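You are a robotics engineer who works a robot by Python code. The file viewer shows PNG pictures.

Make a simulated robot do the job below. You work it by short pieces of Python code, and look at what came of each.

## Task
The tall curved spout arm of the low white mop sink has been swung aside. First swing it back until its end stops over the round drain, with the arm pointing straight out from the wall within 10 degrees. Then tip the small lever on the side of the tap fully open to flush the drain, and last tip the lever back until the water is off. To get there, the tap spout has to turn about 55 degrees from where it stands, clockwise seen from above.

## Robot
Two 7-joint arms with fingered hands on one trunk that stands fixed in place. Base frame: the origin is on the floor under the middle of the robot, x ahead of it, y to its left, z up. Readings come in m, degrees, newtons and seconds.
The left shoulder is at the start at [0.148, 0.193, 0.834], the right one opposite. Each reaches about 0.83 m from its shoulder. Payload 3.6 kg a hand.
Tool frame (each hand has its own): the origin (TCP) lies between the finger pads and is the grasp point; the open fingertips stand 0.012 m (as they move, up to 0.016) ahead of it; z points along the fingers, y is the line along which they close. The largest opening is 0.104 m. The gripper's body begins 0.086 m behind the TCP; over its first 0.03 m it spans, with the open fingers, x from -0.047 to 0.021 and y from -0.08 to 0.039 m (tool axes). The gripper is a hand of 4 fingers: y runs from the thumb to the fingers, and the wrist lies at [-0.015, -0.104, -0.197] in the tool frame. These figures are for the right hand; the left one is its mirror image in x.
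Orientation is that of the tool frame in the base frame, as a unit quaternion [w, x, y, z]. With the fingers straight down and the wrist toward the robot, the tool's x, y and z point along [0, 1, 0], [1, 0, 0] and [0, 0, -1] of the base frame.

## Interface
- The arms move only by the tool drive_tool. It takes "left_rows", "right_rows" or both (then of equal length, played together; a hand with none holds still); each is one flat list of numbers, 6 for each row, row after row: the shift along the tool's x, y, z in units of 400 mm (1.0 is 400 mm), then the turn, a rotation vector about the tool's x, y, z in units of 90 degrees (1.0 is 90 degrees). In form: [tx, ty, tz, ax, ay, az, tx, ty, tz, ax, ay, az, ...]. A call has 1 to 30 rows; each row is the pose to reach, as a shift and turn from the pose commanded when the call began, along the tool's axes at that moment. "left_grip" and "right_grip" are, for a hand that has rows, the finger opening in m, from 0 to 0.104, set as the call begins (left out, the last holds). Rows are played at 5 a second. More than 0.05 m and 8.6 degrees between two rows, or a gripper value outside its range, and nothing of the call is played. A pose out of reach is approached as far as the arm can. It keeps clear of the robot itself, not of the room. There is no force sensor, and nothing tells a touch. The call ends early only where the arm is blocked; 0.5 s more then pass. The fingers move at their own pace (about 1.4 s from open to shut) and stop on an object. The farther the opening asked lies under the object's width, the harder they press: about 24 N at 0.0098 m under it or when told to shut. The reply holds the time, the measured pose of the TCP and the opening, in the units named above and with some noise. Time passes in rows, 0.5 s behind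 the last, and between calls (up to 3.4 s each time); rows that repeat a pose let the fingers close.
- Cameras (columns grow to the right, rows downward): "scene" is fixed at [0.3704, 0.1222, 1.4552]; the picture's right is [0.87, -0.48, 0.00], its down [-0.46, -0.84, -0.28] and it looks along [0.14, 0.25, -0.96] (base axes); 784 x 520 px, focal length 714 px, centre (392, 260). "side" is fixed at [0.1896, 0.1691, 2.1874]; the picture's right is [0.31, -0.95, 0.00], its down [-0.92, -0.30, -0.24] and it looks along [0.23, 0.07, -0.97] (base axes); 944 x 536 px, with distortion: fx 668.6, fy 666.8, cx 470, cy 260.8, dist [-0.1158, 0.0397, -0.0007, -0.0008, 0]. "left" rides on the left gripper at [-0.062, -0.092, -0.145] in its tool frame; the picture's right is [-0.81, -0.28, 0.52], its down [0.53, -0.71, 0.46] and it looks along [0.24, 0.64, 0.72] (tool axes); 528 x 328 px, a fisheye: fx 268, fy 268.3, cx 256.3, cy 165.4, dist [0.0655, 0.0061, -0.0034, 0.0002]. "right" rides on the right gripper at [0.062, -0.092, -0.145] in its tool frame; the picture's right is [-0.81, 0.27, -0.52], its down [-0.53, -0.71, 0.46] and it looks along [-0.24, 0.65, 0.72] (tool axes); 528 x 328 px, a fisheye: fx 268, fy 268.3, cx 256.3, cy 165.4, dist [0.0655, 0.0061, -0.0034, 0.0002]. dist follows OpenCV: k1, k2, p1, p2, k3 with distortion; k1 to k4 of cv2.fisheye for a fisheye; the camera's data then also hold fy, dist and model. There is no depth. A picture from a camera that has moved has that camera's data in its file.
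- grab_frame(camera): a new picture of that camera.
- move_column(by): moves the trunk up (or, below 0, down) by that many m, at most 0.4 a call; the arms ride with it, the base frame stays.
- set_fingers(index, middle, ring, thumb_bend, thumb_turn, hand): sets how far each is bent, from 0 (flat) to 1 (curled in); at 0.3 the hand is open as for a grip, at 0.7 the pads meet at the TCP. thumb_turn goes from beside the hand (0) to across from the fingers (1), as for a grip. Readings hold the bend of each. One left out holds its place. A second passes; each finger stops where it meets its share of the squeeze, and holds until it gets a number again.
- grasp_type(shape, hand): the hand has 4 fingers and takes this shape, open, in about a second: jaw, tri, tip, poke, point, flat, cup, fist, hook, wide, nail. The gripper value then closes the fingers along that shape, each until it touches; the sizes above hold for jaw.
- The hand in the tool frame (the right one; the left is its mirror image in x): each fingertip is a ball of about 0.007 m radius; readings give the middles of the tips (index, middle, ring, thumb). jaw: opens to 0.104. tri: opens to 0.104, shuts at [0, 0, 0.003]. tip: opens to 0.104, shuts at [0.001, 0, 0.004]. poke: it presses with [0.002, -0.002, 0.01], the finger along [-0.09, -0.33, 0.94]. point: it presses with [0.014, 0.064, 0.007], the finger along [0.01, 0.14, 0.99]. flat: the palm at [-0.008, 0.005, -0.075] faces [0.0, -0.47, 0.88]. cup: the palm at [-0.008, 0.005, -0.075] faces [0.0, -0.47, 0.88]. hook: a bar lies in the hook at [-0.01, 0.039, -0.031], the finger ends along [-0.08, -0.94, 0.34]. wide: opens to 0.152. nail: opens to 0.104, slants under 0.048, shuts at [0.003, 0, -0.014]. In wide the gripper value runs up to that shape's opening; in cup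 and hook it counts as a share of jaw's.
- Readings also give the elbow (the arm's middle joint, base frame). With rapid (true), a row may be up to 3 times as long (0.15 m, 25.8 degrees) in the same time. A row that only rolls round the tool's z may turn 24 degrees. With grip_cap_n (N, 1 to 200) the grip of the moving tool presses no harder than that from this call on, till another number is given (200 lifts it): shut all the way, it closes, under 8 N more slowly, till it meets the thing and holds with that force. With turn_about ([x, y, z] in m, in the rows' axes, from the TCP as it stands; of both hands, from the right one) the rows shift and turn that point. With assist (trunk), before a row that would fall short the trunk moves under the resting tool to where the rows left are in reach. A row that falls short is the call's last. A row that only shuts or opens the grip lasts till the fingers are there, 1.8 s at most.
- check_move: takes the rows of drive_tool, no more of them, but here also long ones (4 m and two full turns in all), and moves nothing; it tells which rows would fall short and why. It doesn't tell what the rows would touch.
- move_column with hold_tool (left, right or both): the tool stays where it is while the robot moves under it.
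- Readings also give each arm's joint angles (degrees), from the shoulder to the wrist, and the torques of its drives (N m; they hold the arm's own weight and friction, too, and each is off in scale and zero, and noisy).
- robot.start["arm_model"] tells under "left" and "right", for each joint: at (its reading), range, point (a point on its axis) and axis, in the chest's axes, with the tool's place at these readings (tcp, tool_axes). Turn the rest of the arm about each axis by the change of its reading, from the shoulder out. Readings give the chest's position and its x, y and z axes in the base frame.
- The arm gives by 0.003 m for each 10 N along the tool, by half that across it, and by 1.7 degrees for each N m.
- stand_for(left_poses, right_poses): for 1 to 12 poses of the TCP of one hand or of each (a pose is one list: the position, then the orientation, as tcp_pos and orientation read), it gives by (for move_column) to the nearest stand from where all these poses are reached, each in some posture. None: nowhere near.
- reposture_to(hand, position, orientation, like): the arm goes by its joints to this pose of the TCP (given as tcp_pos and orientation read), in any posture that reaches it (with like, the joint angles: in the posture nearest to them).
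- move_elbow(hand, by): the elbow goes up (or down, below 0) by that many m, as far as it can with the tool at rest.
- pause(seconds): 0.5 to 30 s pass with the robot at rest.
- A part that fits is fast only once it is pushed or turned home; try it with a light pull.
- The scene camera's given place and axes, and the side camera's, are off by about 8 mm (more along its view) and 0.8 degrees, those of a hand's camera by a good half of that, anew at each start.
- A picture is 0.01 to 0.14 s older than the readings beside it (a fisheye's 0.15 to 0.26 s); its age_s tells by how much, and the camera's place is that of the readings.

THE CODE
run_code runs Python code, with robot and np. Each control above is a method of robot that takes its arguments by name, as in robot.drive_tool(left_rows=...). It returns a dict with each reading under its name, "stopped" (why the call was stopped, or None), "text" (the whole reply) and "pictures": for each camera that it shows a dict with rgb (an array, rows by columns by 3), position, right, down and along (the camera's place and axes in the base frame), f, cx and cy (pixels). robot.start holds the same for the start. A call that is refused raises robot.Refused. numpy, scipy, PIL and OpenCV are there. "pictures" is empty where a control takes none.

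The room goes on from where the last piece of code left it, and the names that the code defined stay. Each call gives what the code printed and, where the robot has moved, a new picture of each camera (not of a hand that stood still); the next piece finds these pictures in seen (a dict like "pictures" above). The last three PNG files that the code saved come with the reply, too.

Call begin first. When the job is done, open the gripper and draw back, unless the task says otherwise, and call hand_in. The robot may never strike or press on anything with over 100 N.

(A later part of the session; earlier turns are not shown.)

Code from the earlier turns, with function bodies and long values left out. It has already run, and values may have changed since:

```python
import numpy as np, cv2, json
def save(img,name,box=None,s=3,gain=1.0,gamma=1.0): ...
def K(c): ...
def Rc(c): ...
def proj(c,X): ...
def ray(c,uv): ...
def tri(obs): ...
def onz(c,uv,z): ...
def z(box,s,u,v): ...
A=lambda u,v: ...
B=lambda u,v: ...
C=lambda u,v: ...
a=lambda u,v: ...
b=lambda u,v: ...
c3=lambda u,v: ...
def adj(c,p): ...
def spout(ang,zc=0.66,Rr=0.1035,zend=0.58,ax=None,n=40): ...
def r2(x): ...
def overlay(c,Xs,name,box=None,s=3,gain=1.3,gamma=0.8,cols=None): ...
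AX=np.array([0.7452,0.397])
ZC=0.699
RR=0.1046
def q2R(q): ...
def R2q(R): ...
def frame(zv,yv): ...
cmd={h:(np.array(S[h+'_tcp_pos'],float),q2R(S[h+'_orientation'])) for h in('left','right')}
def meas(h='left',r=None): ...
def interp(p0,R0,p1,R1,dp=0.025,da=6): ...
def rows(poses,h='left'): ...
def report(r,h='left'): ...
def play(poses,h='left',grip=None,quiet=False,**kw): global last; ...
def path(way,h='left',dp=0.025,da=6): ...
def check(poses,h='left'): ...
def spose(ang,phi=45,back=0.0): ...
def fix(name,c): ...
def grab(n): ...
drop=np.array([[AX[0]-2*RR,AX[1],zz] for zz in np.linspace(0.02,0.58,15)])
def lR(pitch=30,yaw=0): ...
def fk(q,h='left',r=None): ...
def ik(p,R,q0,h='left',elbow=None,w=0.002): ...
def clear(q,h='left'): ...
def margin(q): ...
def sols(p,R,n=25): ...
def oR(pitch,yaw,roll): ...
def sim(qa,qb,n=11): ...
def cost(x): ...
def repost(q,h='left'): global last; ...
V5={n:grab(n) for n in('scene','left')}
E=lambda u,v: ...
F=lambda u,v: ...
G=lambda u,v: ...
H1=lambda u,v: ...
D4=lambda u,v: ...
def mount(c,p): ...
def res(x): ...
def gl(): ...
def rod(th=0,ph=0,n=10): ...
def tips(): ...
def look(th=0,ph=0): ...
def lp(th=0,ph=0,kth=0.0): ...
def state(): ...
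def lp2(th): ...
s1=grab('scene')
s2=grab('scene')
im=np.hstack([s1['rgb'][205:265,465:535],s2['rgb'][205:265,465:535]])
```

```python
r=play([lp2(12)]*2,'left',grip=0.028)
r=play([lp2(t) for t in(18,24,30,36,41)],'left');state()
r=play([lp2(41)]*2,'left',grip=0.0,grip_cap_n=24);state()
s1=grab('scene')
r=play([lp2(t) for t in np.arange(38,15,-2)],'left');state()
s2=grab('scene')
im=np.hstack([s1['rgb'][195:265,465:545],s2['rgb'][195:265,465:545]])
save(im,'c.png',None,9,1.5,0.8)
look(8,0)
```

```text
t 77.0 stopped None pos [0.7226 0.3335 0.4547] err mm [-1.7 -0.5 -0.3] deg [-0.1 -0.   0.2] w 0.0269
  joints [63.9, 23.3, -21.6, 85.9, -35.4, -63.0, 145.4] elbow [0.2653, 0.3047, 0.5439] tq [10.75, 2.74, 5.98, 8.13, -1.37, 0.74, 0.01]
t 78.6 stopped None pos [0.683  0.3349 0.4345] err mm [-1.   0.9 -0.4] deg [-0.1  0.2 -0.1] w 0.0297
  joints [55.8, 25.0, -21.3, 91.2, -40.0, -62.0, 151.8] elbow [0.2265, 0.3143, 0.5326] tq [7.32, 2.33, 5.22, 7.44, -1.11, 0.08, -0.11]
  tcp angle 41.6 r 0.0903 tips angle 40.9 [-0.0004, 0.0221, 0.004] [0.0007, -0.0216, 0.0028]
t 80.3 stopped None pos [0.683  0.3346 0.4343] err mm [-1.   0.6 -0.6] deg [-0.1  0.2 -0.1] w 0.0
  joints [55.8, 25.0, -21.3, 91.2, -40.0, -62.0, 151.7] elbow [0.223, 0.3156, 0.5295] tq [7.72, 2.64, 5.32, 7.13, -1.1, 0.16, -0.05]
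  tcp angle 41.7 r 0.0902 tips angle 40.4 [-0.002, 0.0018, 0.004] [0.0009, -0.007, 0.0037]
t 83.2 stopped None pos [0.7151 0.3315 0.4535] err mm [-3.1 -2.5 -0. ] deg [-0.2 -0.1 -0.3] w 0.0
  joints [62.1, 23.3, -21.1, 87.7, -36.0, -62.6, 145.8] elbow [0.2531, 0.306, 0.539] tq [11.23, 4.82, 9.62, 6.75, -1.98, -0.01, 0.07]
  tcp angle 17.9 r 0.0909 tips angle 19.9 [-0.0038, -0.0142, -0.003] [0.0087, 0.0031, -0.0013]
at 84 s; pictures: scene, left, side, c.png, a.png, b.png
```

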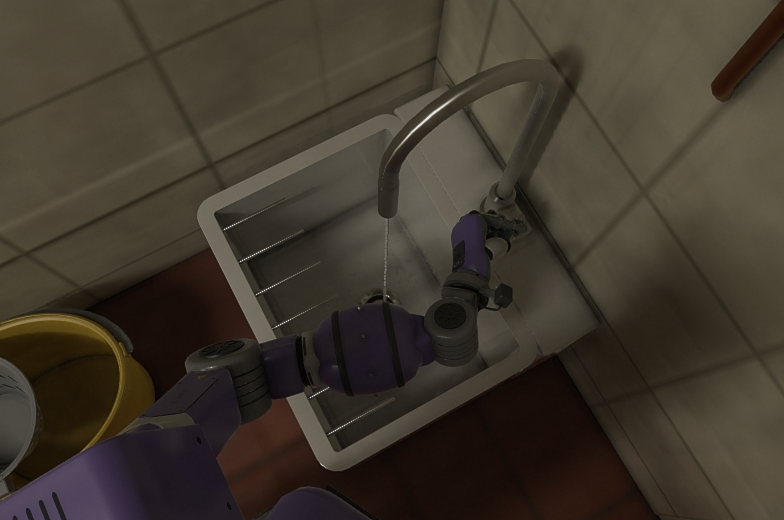

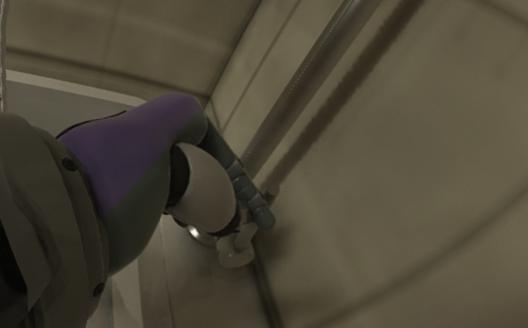

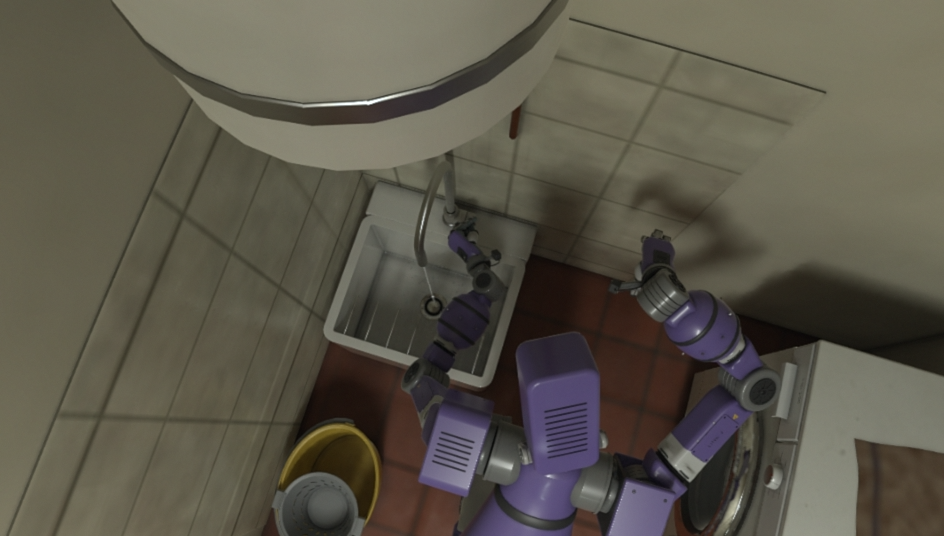

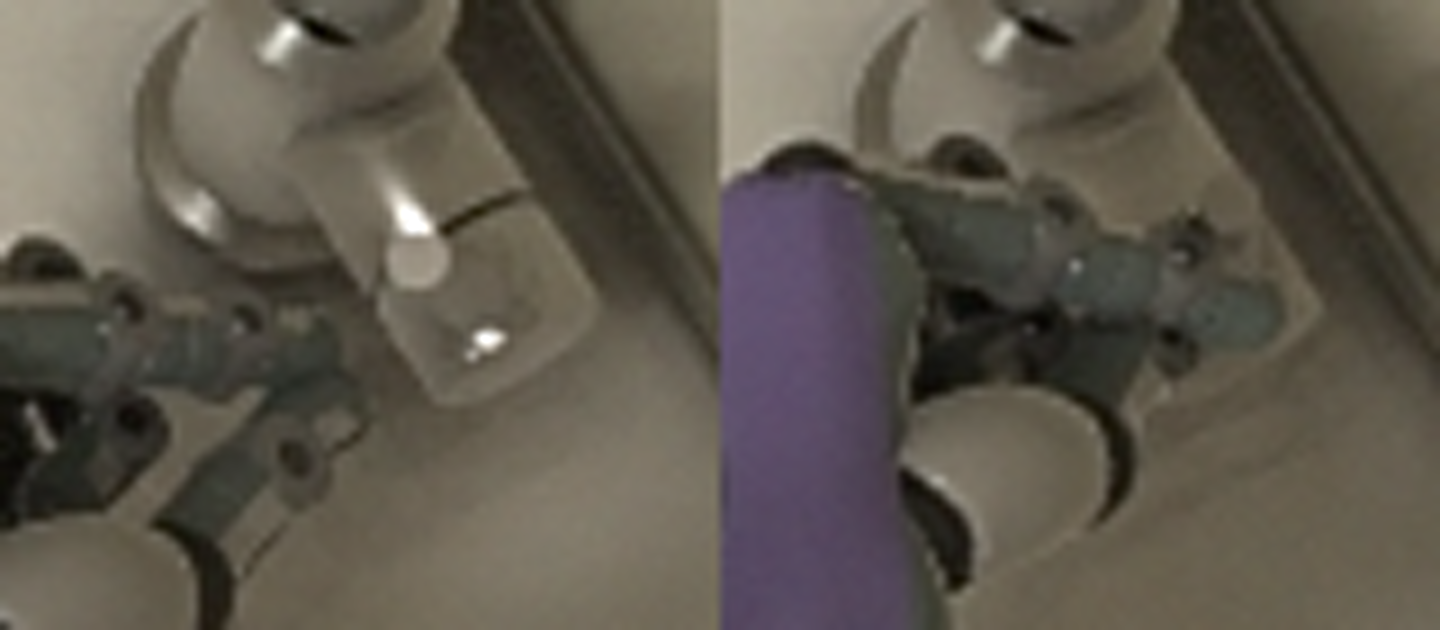

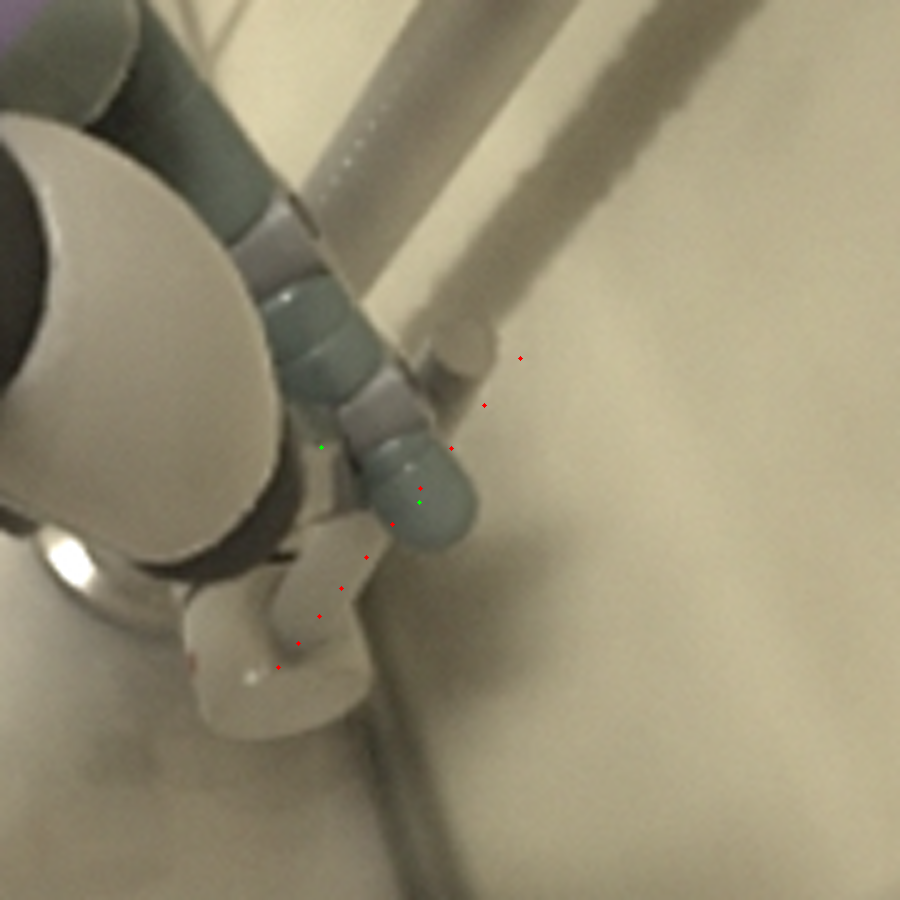

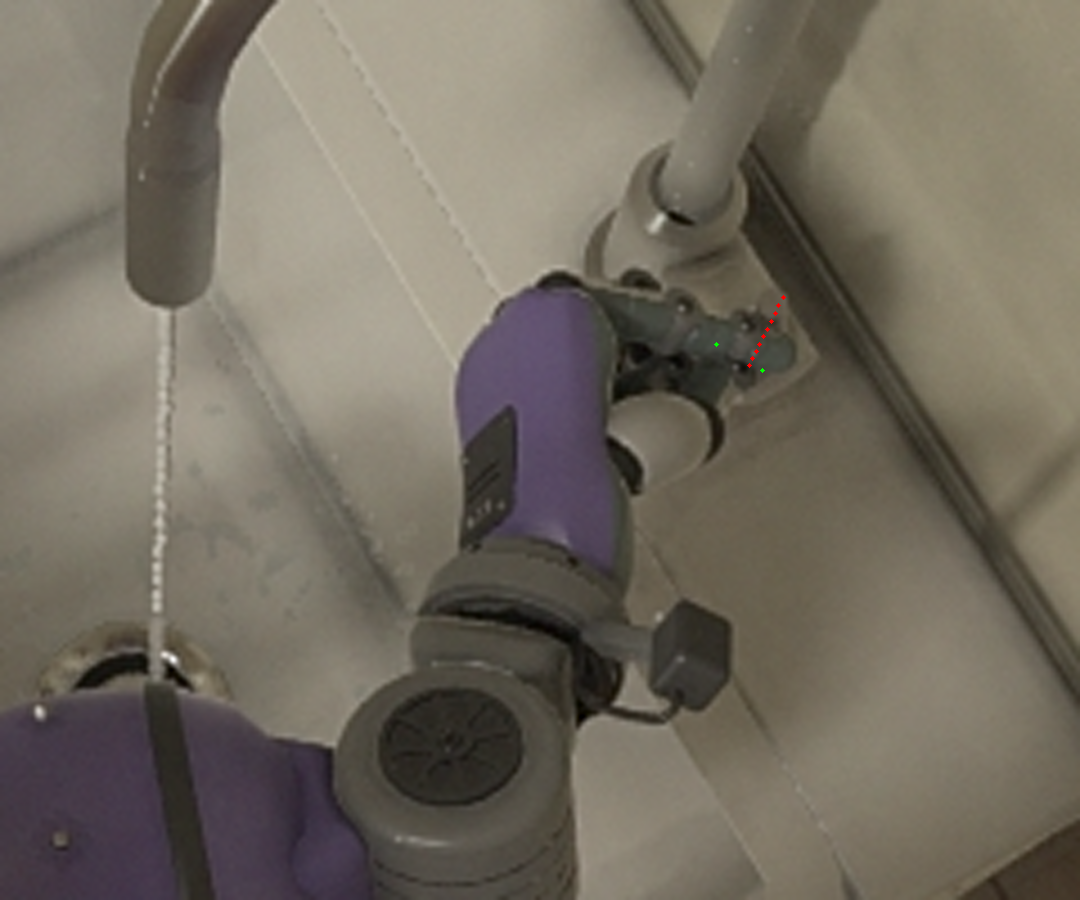

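```python
def lp3(th):
    p,R=lp2(th);return p+[0,-0.0015,0],lR(29,0)
r=play([lp3(t) for t in(14,12,10,8)],'left');state()
s1=grab('scene')
r=play([lp3(t) for t in(6,4)],'left');state()
look(0,0)
```

```text
t 84.8 stopped None pos [0.7285 0.3306 0.4543] err mm [-2.  -1.9 -1.8] deg [-0.2 -0.1 -0.3] w 0.0
  joints [64.8, 22.5, -21.1, 85.3, -34.6, -62.9, 143.5] elbow [0.2668, 0.3007, 0.5415] tq [12.35, 2.89, 7.19, 7.25, -1.74, 0.57, 0.06]
  tcp angle 9.4 r 0.0885 tips angle 10.6 [-0.0039, -0.0112, -0.0023] [0.0072, 0.0016, 0.0002]
t 86.0 stopped None pos [0.7349 0.3285 0.4558] err mm [-1.8 -4.  -1. ] deg [-0.3 -0.1 -0.3] w 0.0
  joints [66.3, 22.5, -22.3, 83.7, -34.1, -62.8, 144.1] elbow [0.2783, 0.3019, 0.5433] tq [12.05, 4.72, 8.9, 6.31, -2.03, 0.23, 0.17]
  tcp angle 5.2 r 0.0892 tips angle 7.5 [-0.005, -0.0158, -0.0053] [0.0077, 0.0041, -0.0013]
at 87 s; pictures: scene, left, side, a.png, b.png
```

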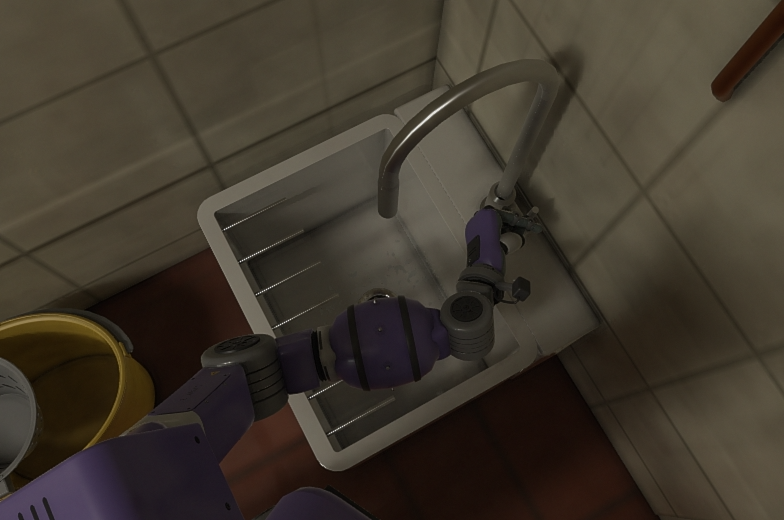

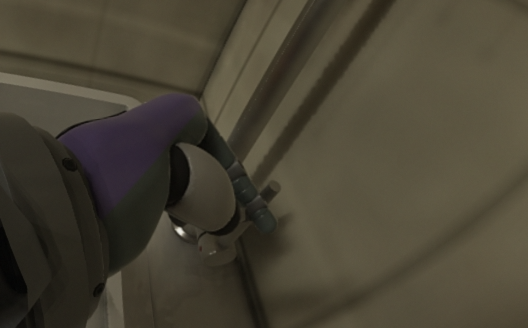

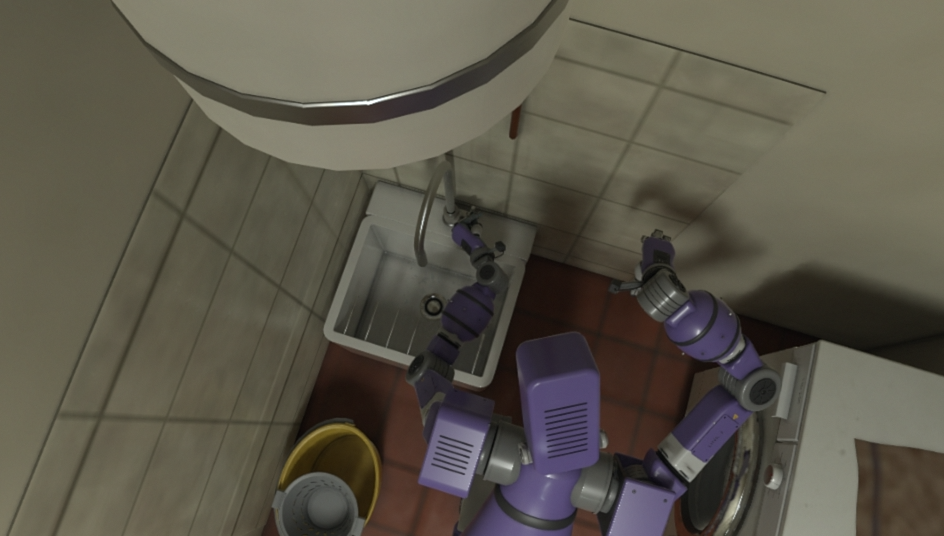

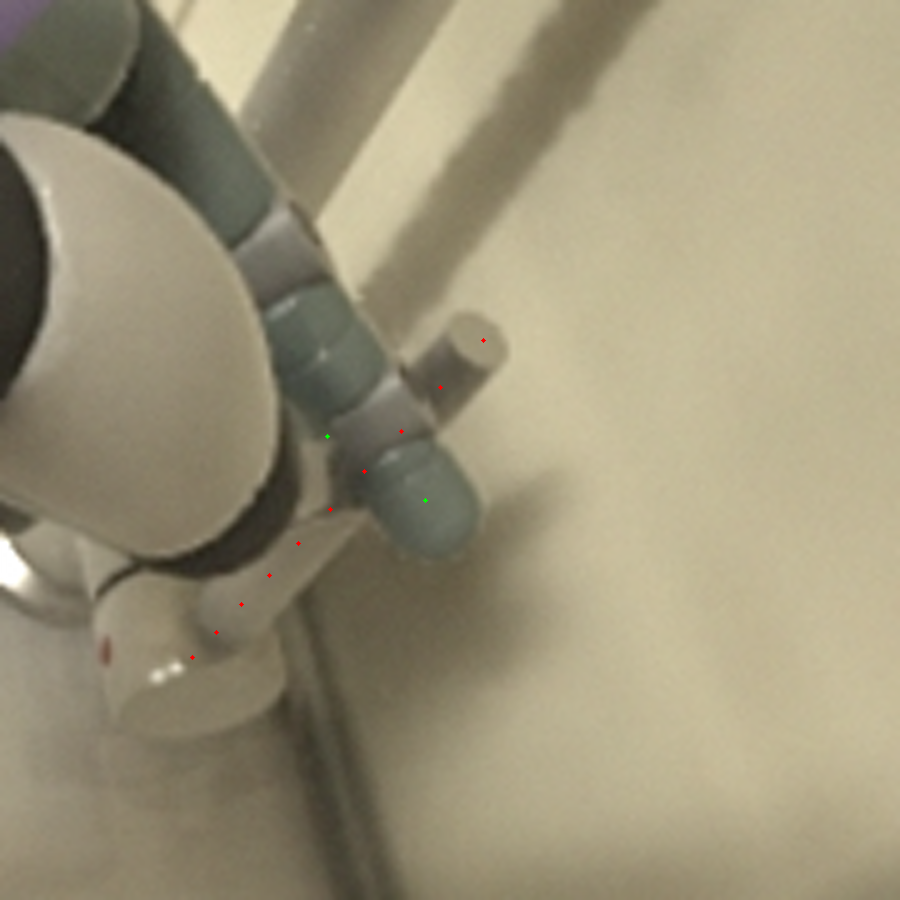

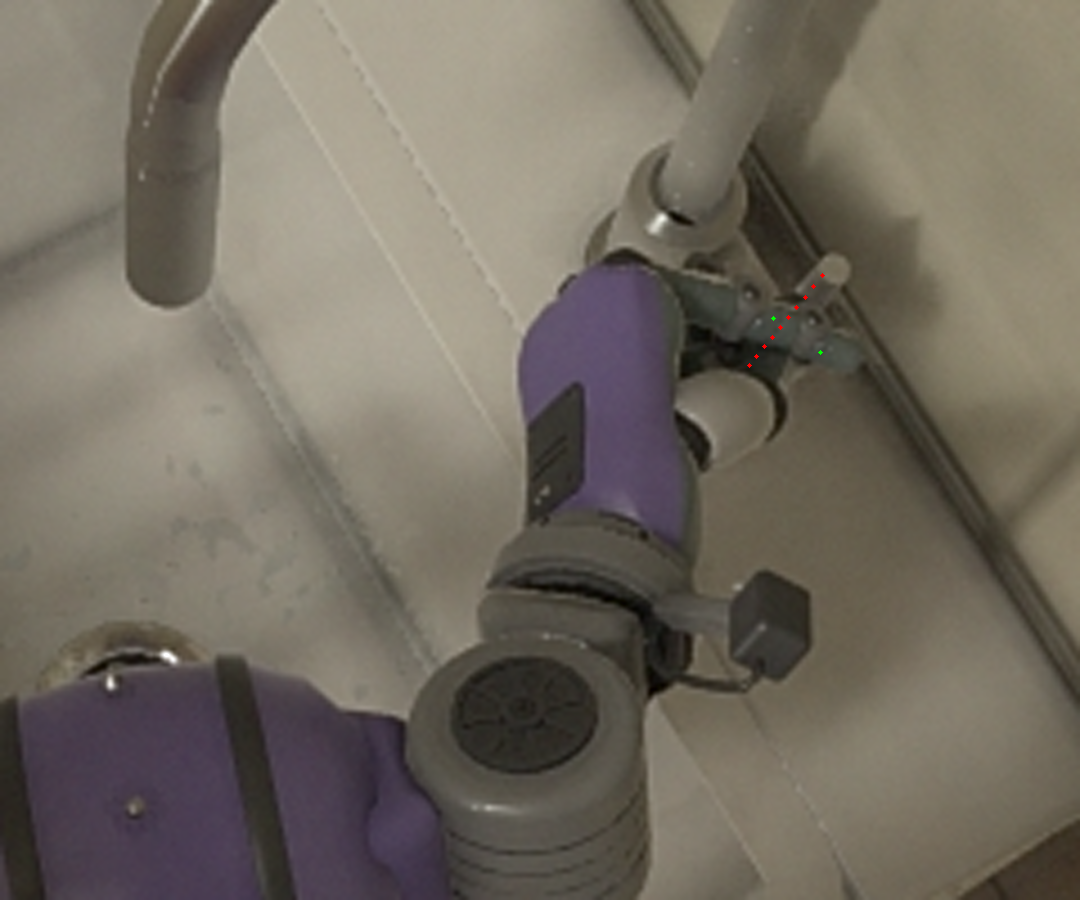

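```python
r=play([lp3(t) for t in(3,2.5)],'left');state()
p,R=cmd['left']
r=play([(p+np.array([-d,-min(d,0.003),0]),R) for d in(0.003,0.006,0.01,0.02,0.03,0.045,0.06)],'left');state()
r=play([cmd['left']]*2,'left',grip=0.04)
s2=grab('scene')
im=np.hstack([V5['scene']['rgb'][190:250,485:555],s2['rgb'][190:250,485:555]])
save(im,'c.png',None,10,1.5,0.8)
look(0,0)
```

```text
t 89.6 stopped None pos [0.7363 0.3274 0.4547] err mm [-2.8 -5.1 -2.2] deg [-0.5  0.1 -0.5] w 0.0
  joints [66.5, 22.4, -22.3, 83.5, -34.0, -62.7, 144.1] elbow [0.2757, 0.3017, 0.5449] tq [13.05, 5.24, 10.81, 5.45, -2.45, -0.21, 0.13]
  tcp angle 4.4 r 0.088 tips angle 7.0 [-0.0055, -0.0183, -0.0062] [0.0082, 0.0054, -0.0015]
t 91.6 stopped None pos [0.6794 0.3295 0.4576] err mm [0.3 0.  0.7] deg [-0.  -0.2 -0.2] w 0.0
  joints [56.1, 25.9, -20.5, 97.1, -34.8, -67.1, 144.4] elbow [0.2236, 0.3226, 0.5358] tq [8.11, 2.27, 5.54, 6.84, -1.16, 0.26, -0.08]
  tcp angle 35.1 r 0.1107 tips angle 36.1 [-0.0035, -0.009, -0.001] [0.0071, 0.0033, -0.0011]
t 93.2 stopped None pos [0.6797 0.3294 0.4575] err mm [ 0.6 -0.1  0.6] deg [-0.  -0.2 -0.2] w 0.0397
  joints [56.1, 25.9, -20.6, 97.0, -34.8, -67.1, 144.4] elbow [0.2236, 0.3226, 0.5358] tq [7.72, 2.79, 5.48, 7.23, -1.1, 0.26, -0.05]
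at 93 s; pictures: scene, left, side, c.png, a.png, b.png
```

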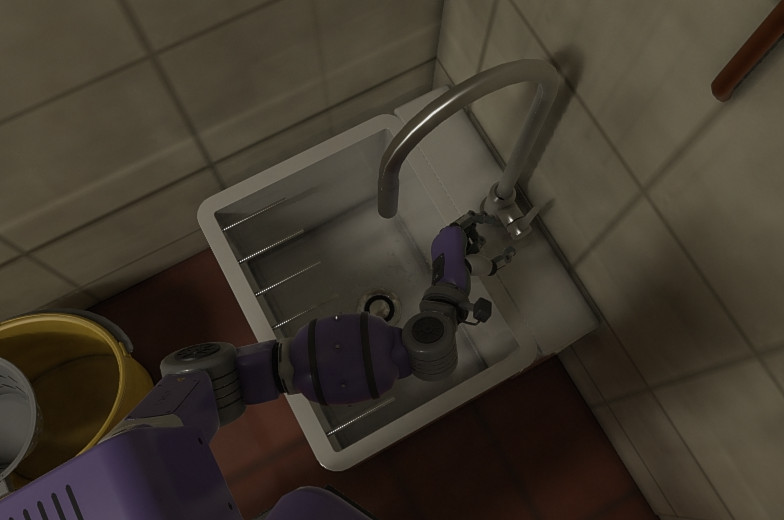

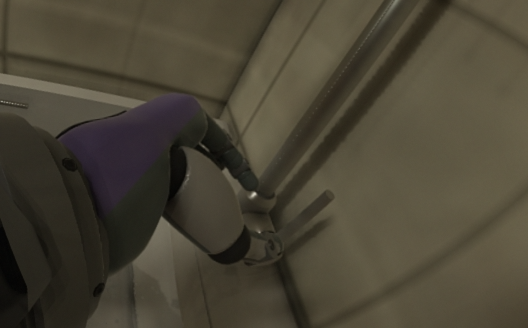

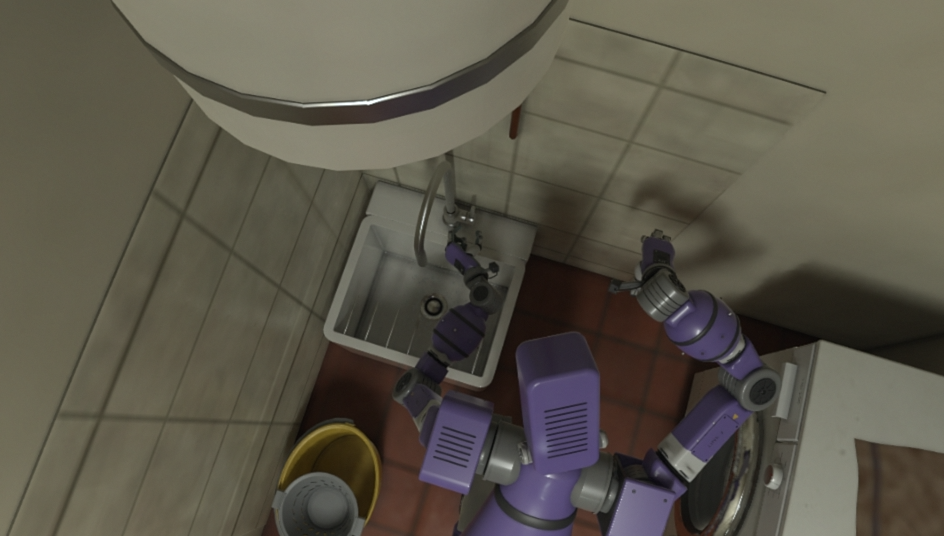

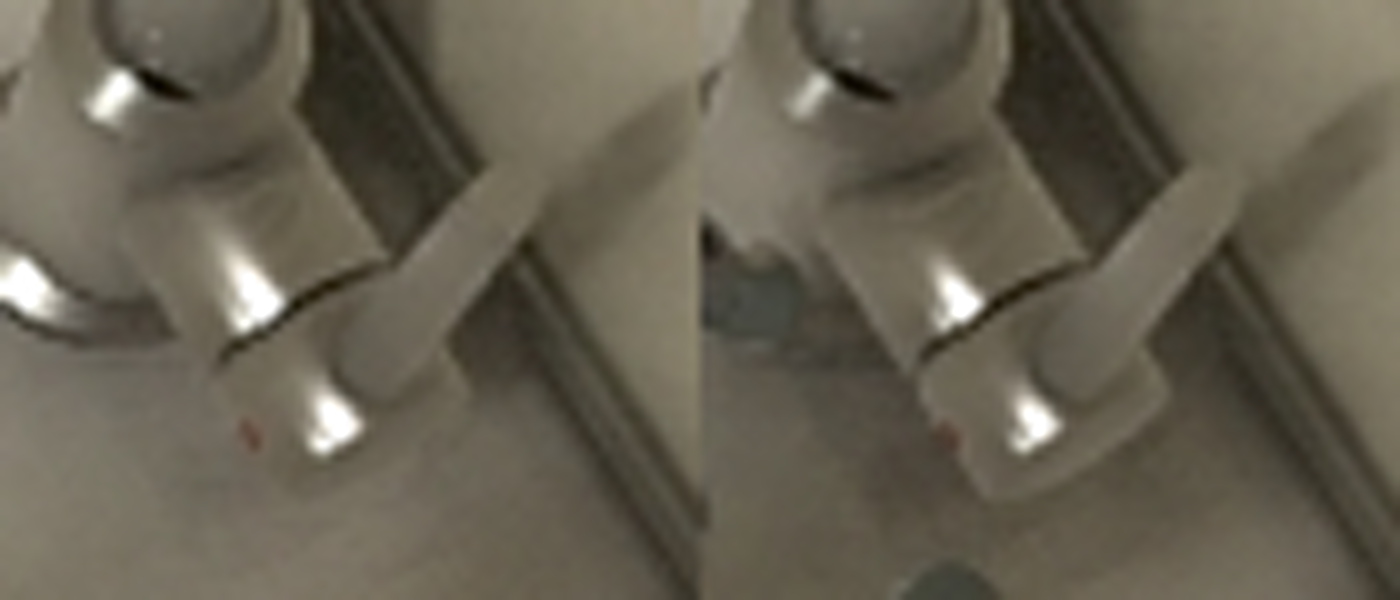

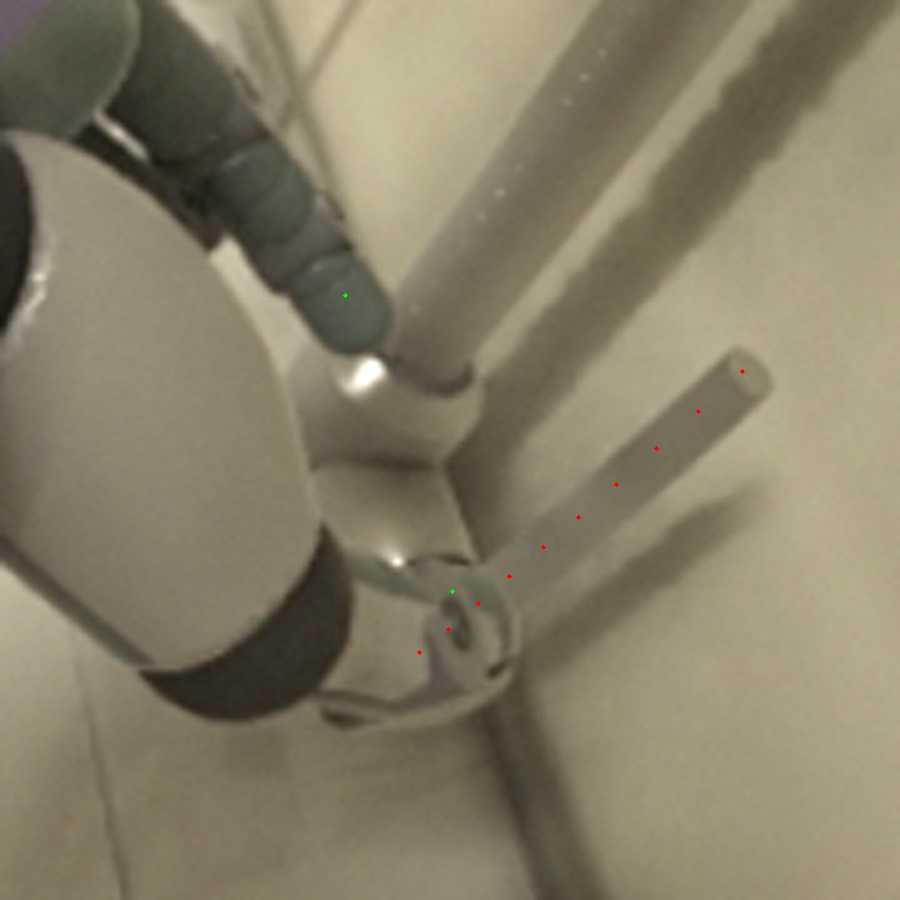

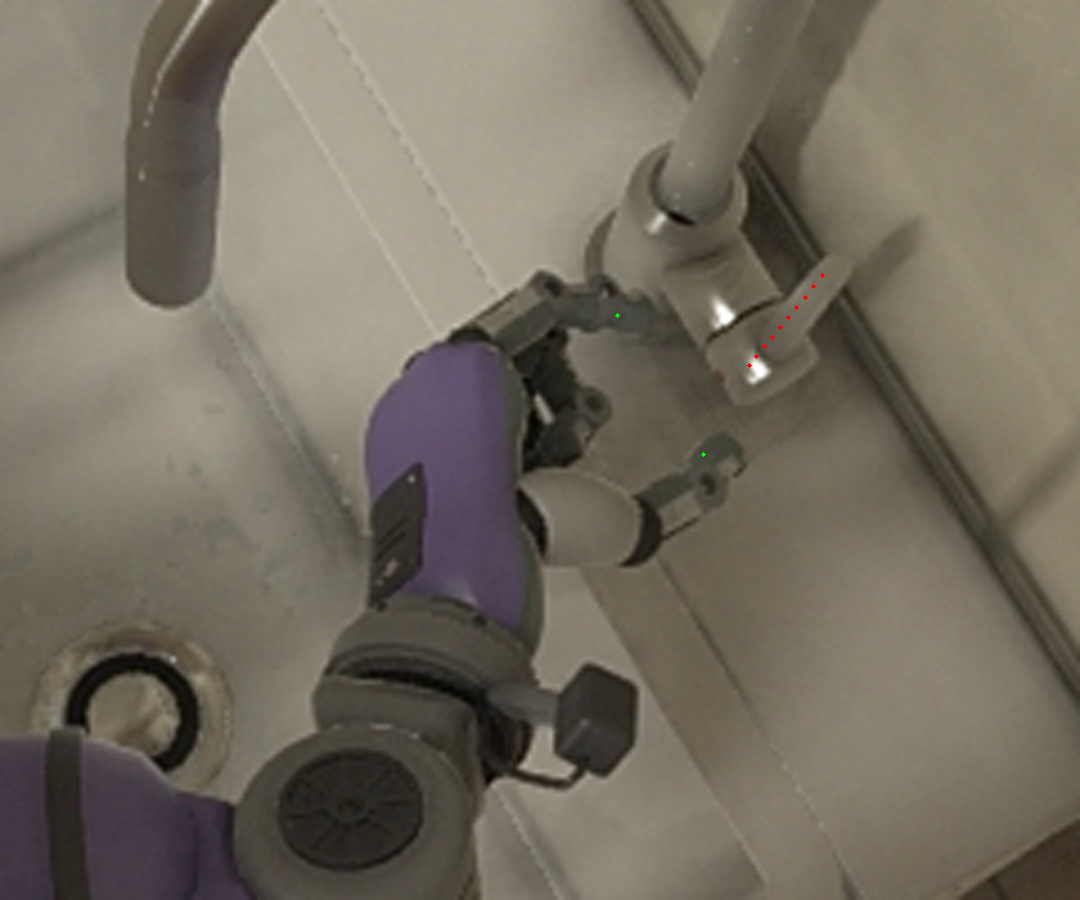

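```python
r=play(path([([0.66,0.25,0.48],lR(30,0)),([0.64,0.17,0.57],lR(20))]),'left')
r=robot.grasp_type(shape='jaw',hand='left');last=r
r=robot.pause(seconds=3);last=r;report(r)
sF=grab('scene')
overlay(sF,[drop[-1:],spout(10,ZC,RR,0.58,AX,n=14)[-1:],spout(-10,ZC,RR,0.58,AX,n=14)[-1:]],'a.png',(330,30,600,350),3.5,1.4)
```

```text
t 95.3 stopped None pos [0.6408 0.1692 0.5711] err mm [ 0.8 -0.8  1.1] deg [0.  0.1 0. ] w 0.0396
  joints [58.9, 10.4, -33.9, 114.9, -53.9, -88.3, 137.7] elbow [0.2426, 0.2317, 0.5129] tq [7.52, -1.21, 3.11, 6.69, -1.08, 0.53, -0.01]
t 99.3 stopped None pos [0.6411 0.1695 0.5706] err mm [ 1.1 -0.5  0.6] deg [ 0.1 -0.  -0.1] w 0.0947
  joints [58.9, 10.4, -33.9, 114.8, -53.8, -88.2, 137.8] elbow [0.2426, 0.2317, 0.5129] tq [7.39, -1.27, 3.21, 7.1, -1.15, 0.46, -0.1]
at 100 s; pictures: scene, left, side, a.png
```

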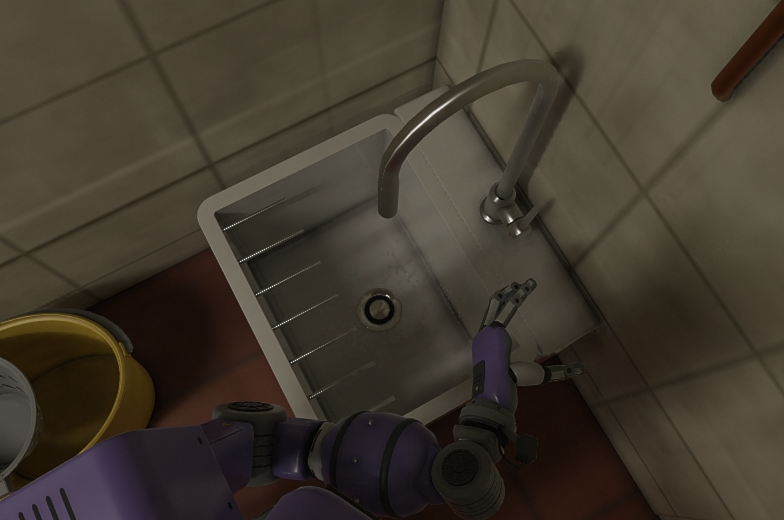

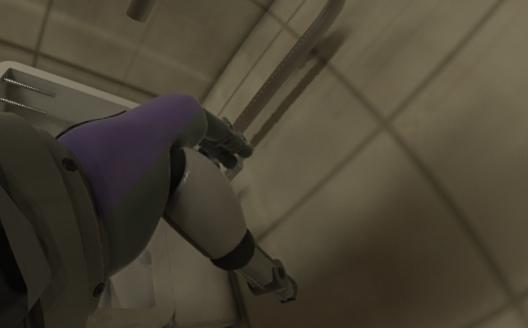

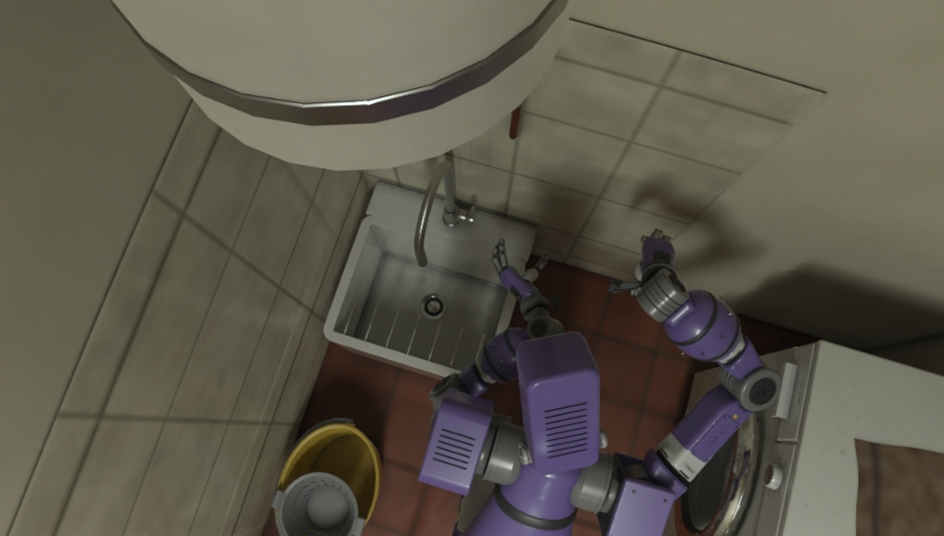

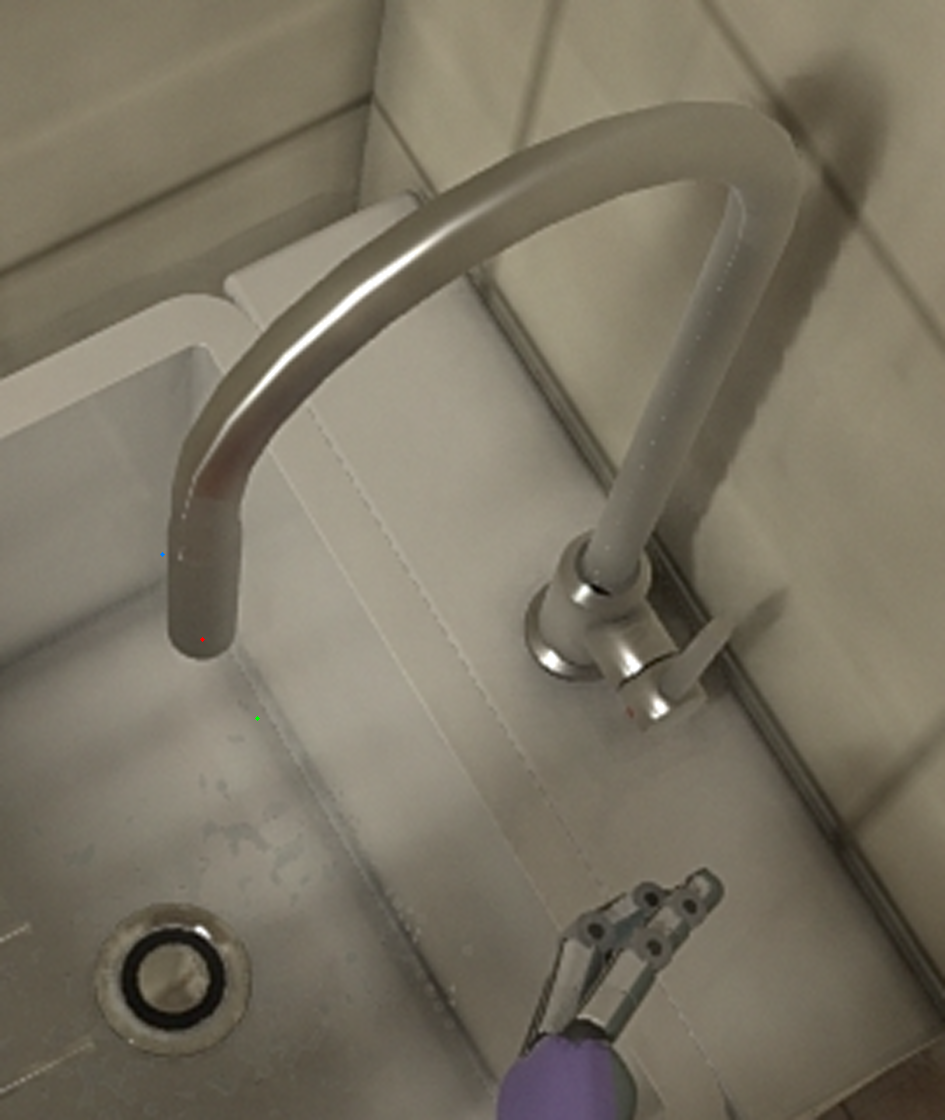

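Request:
hand_in()

```text
Handed in.
```

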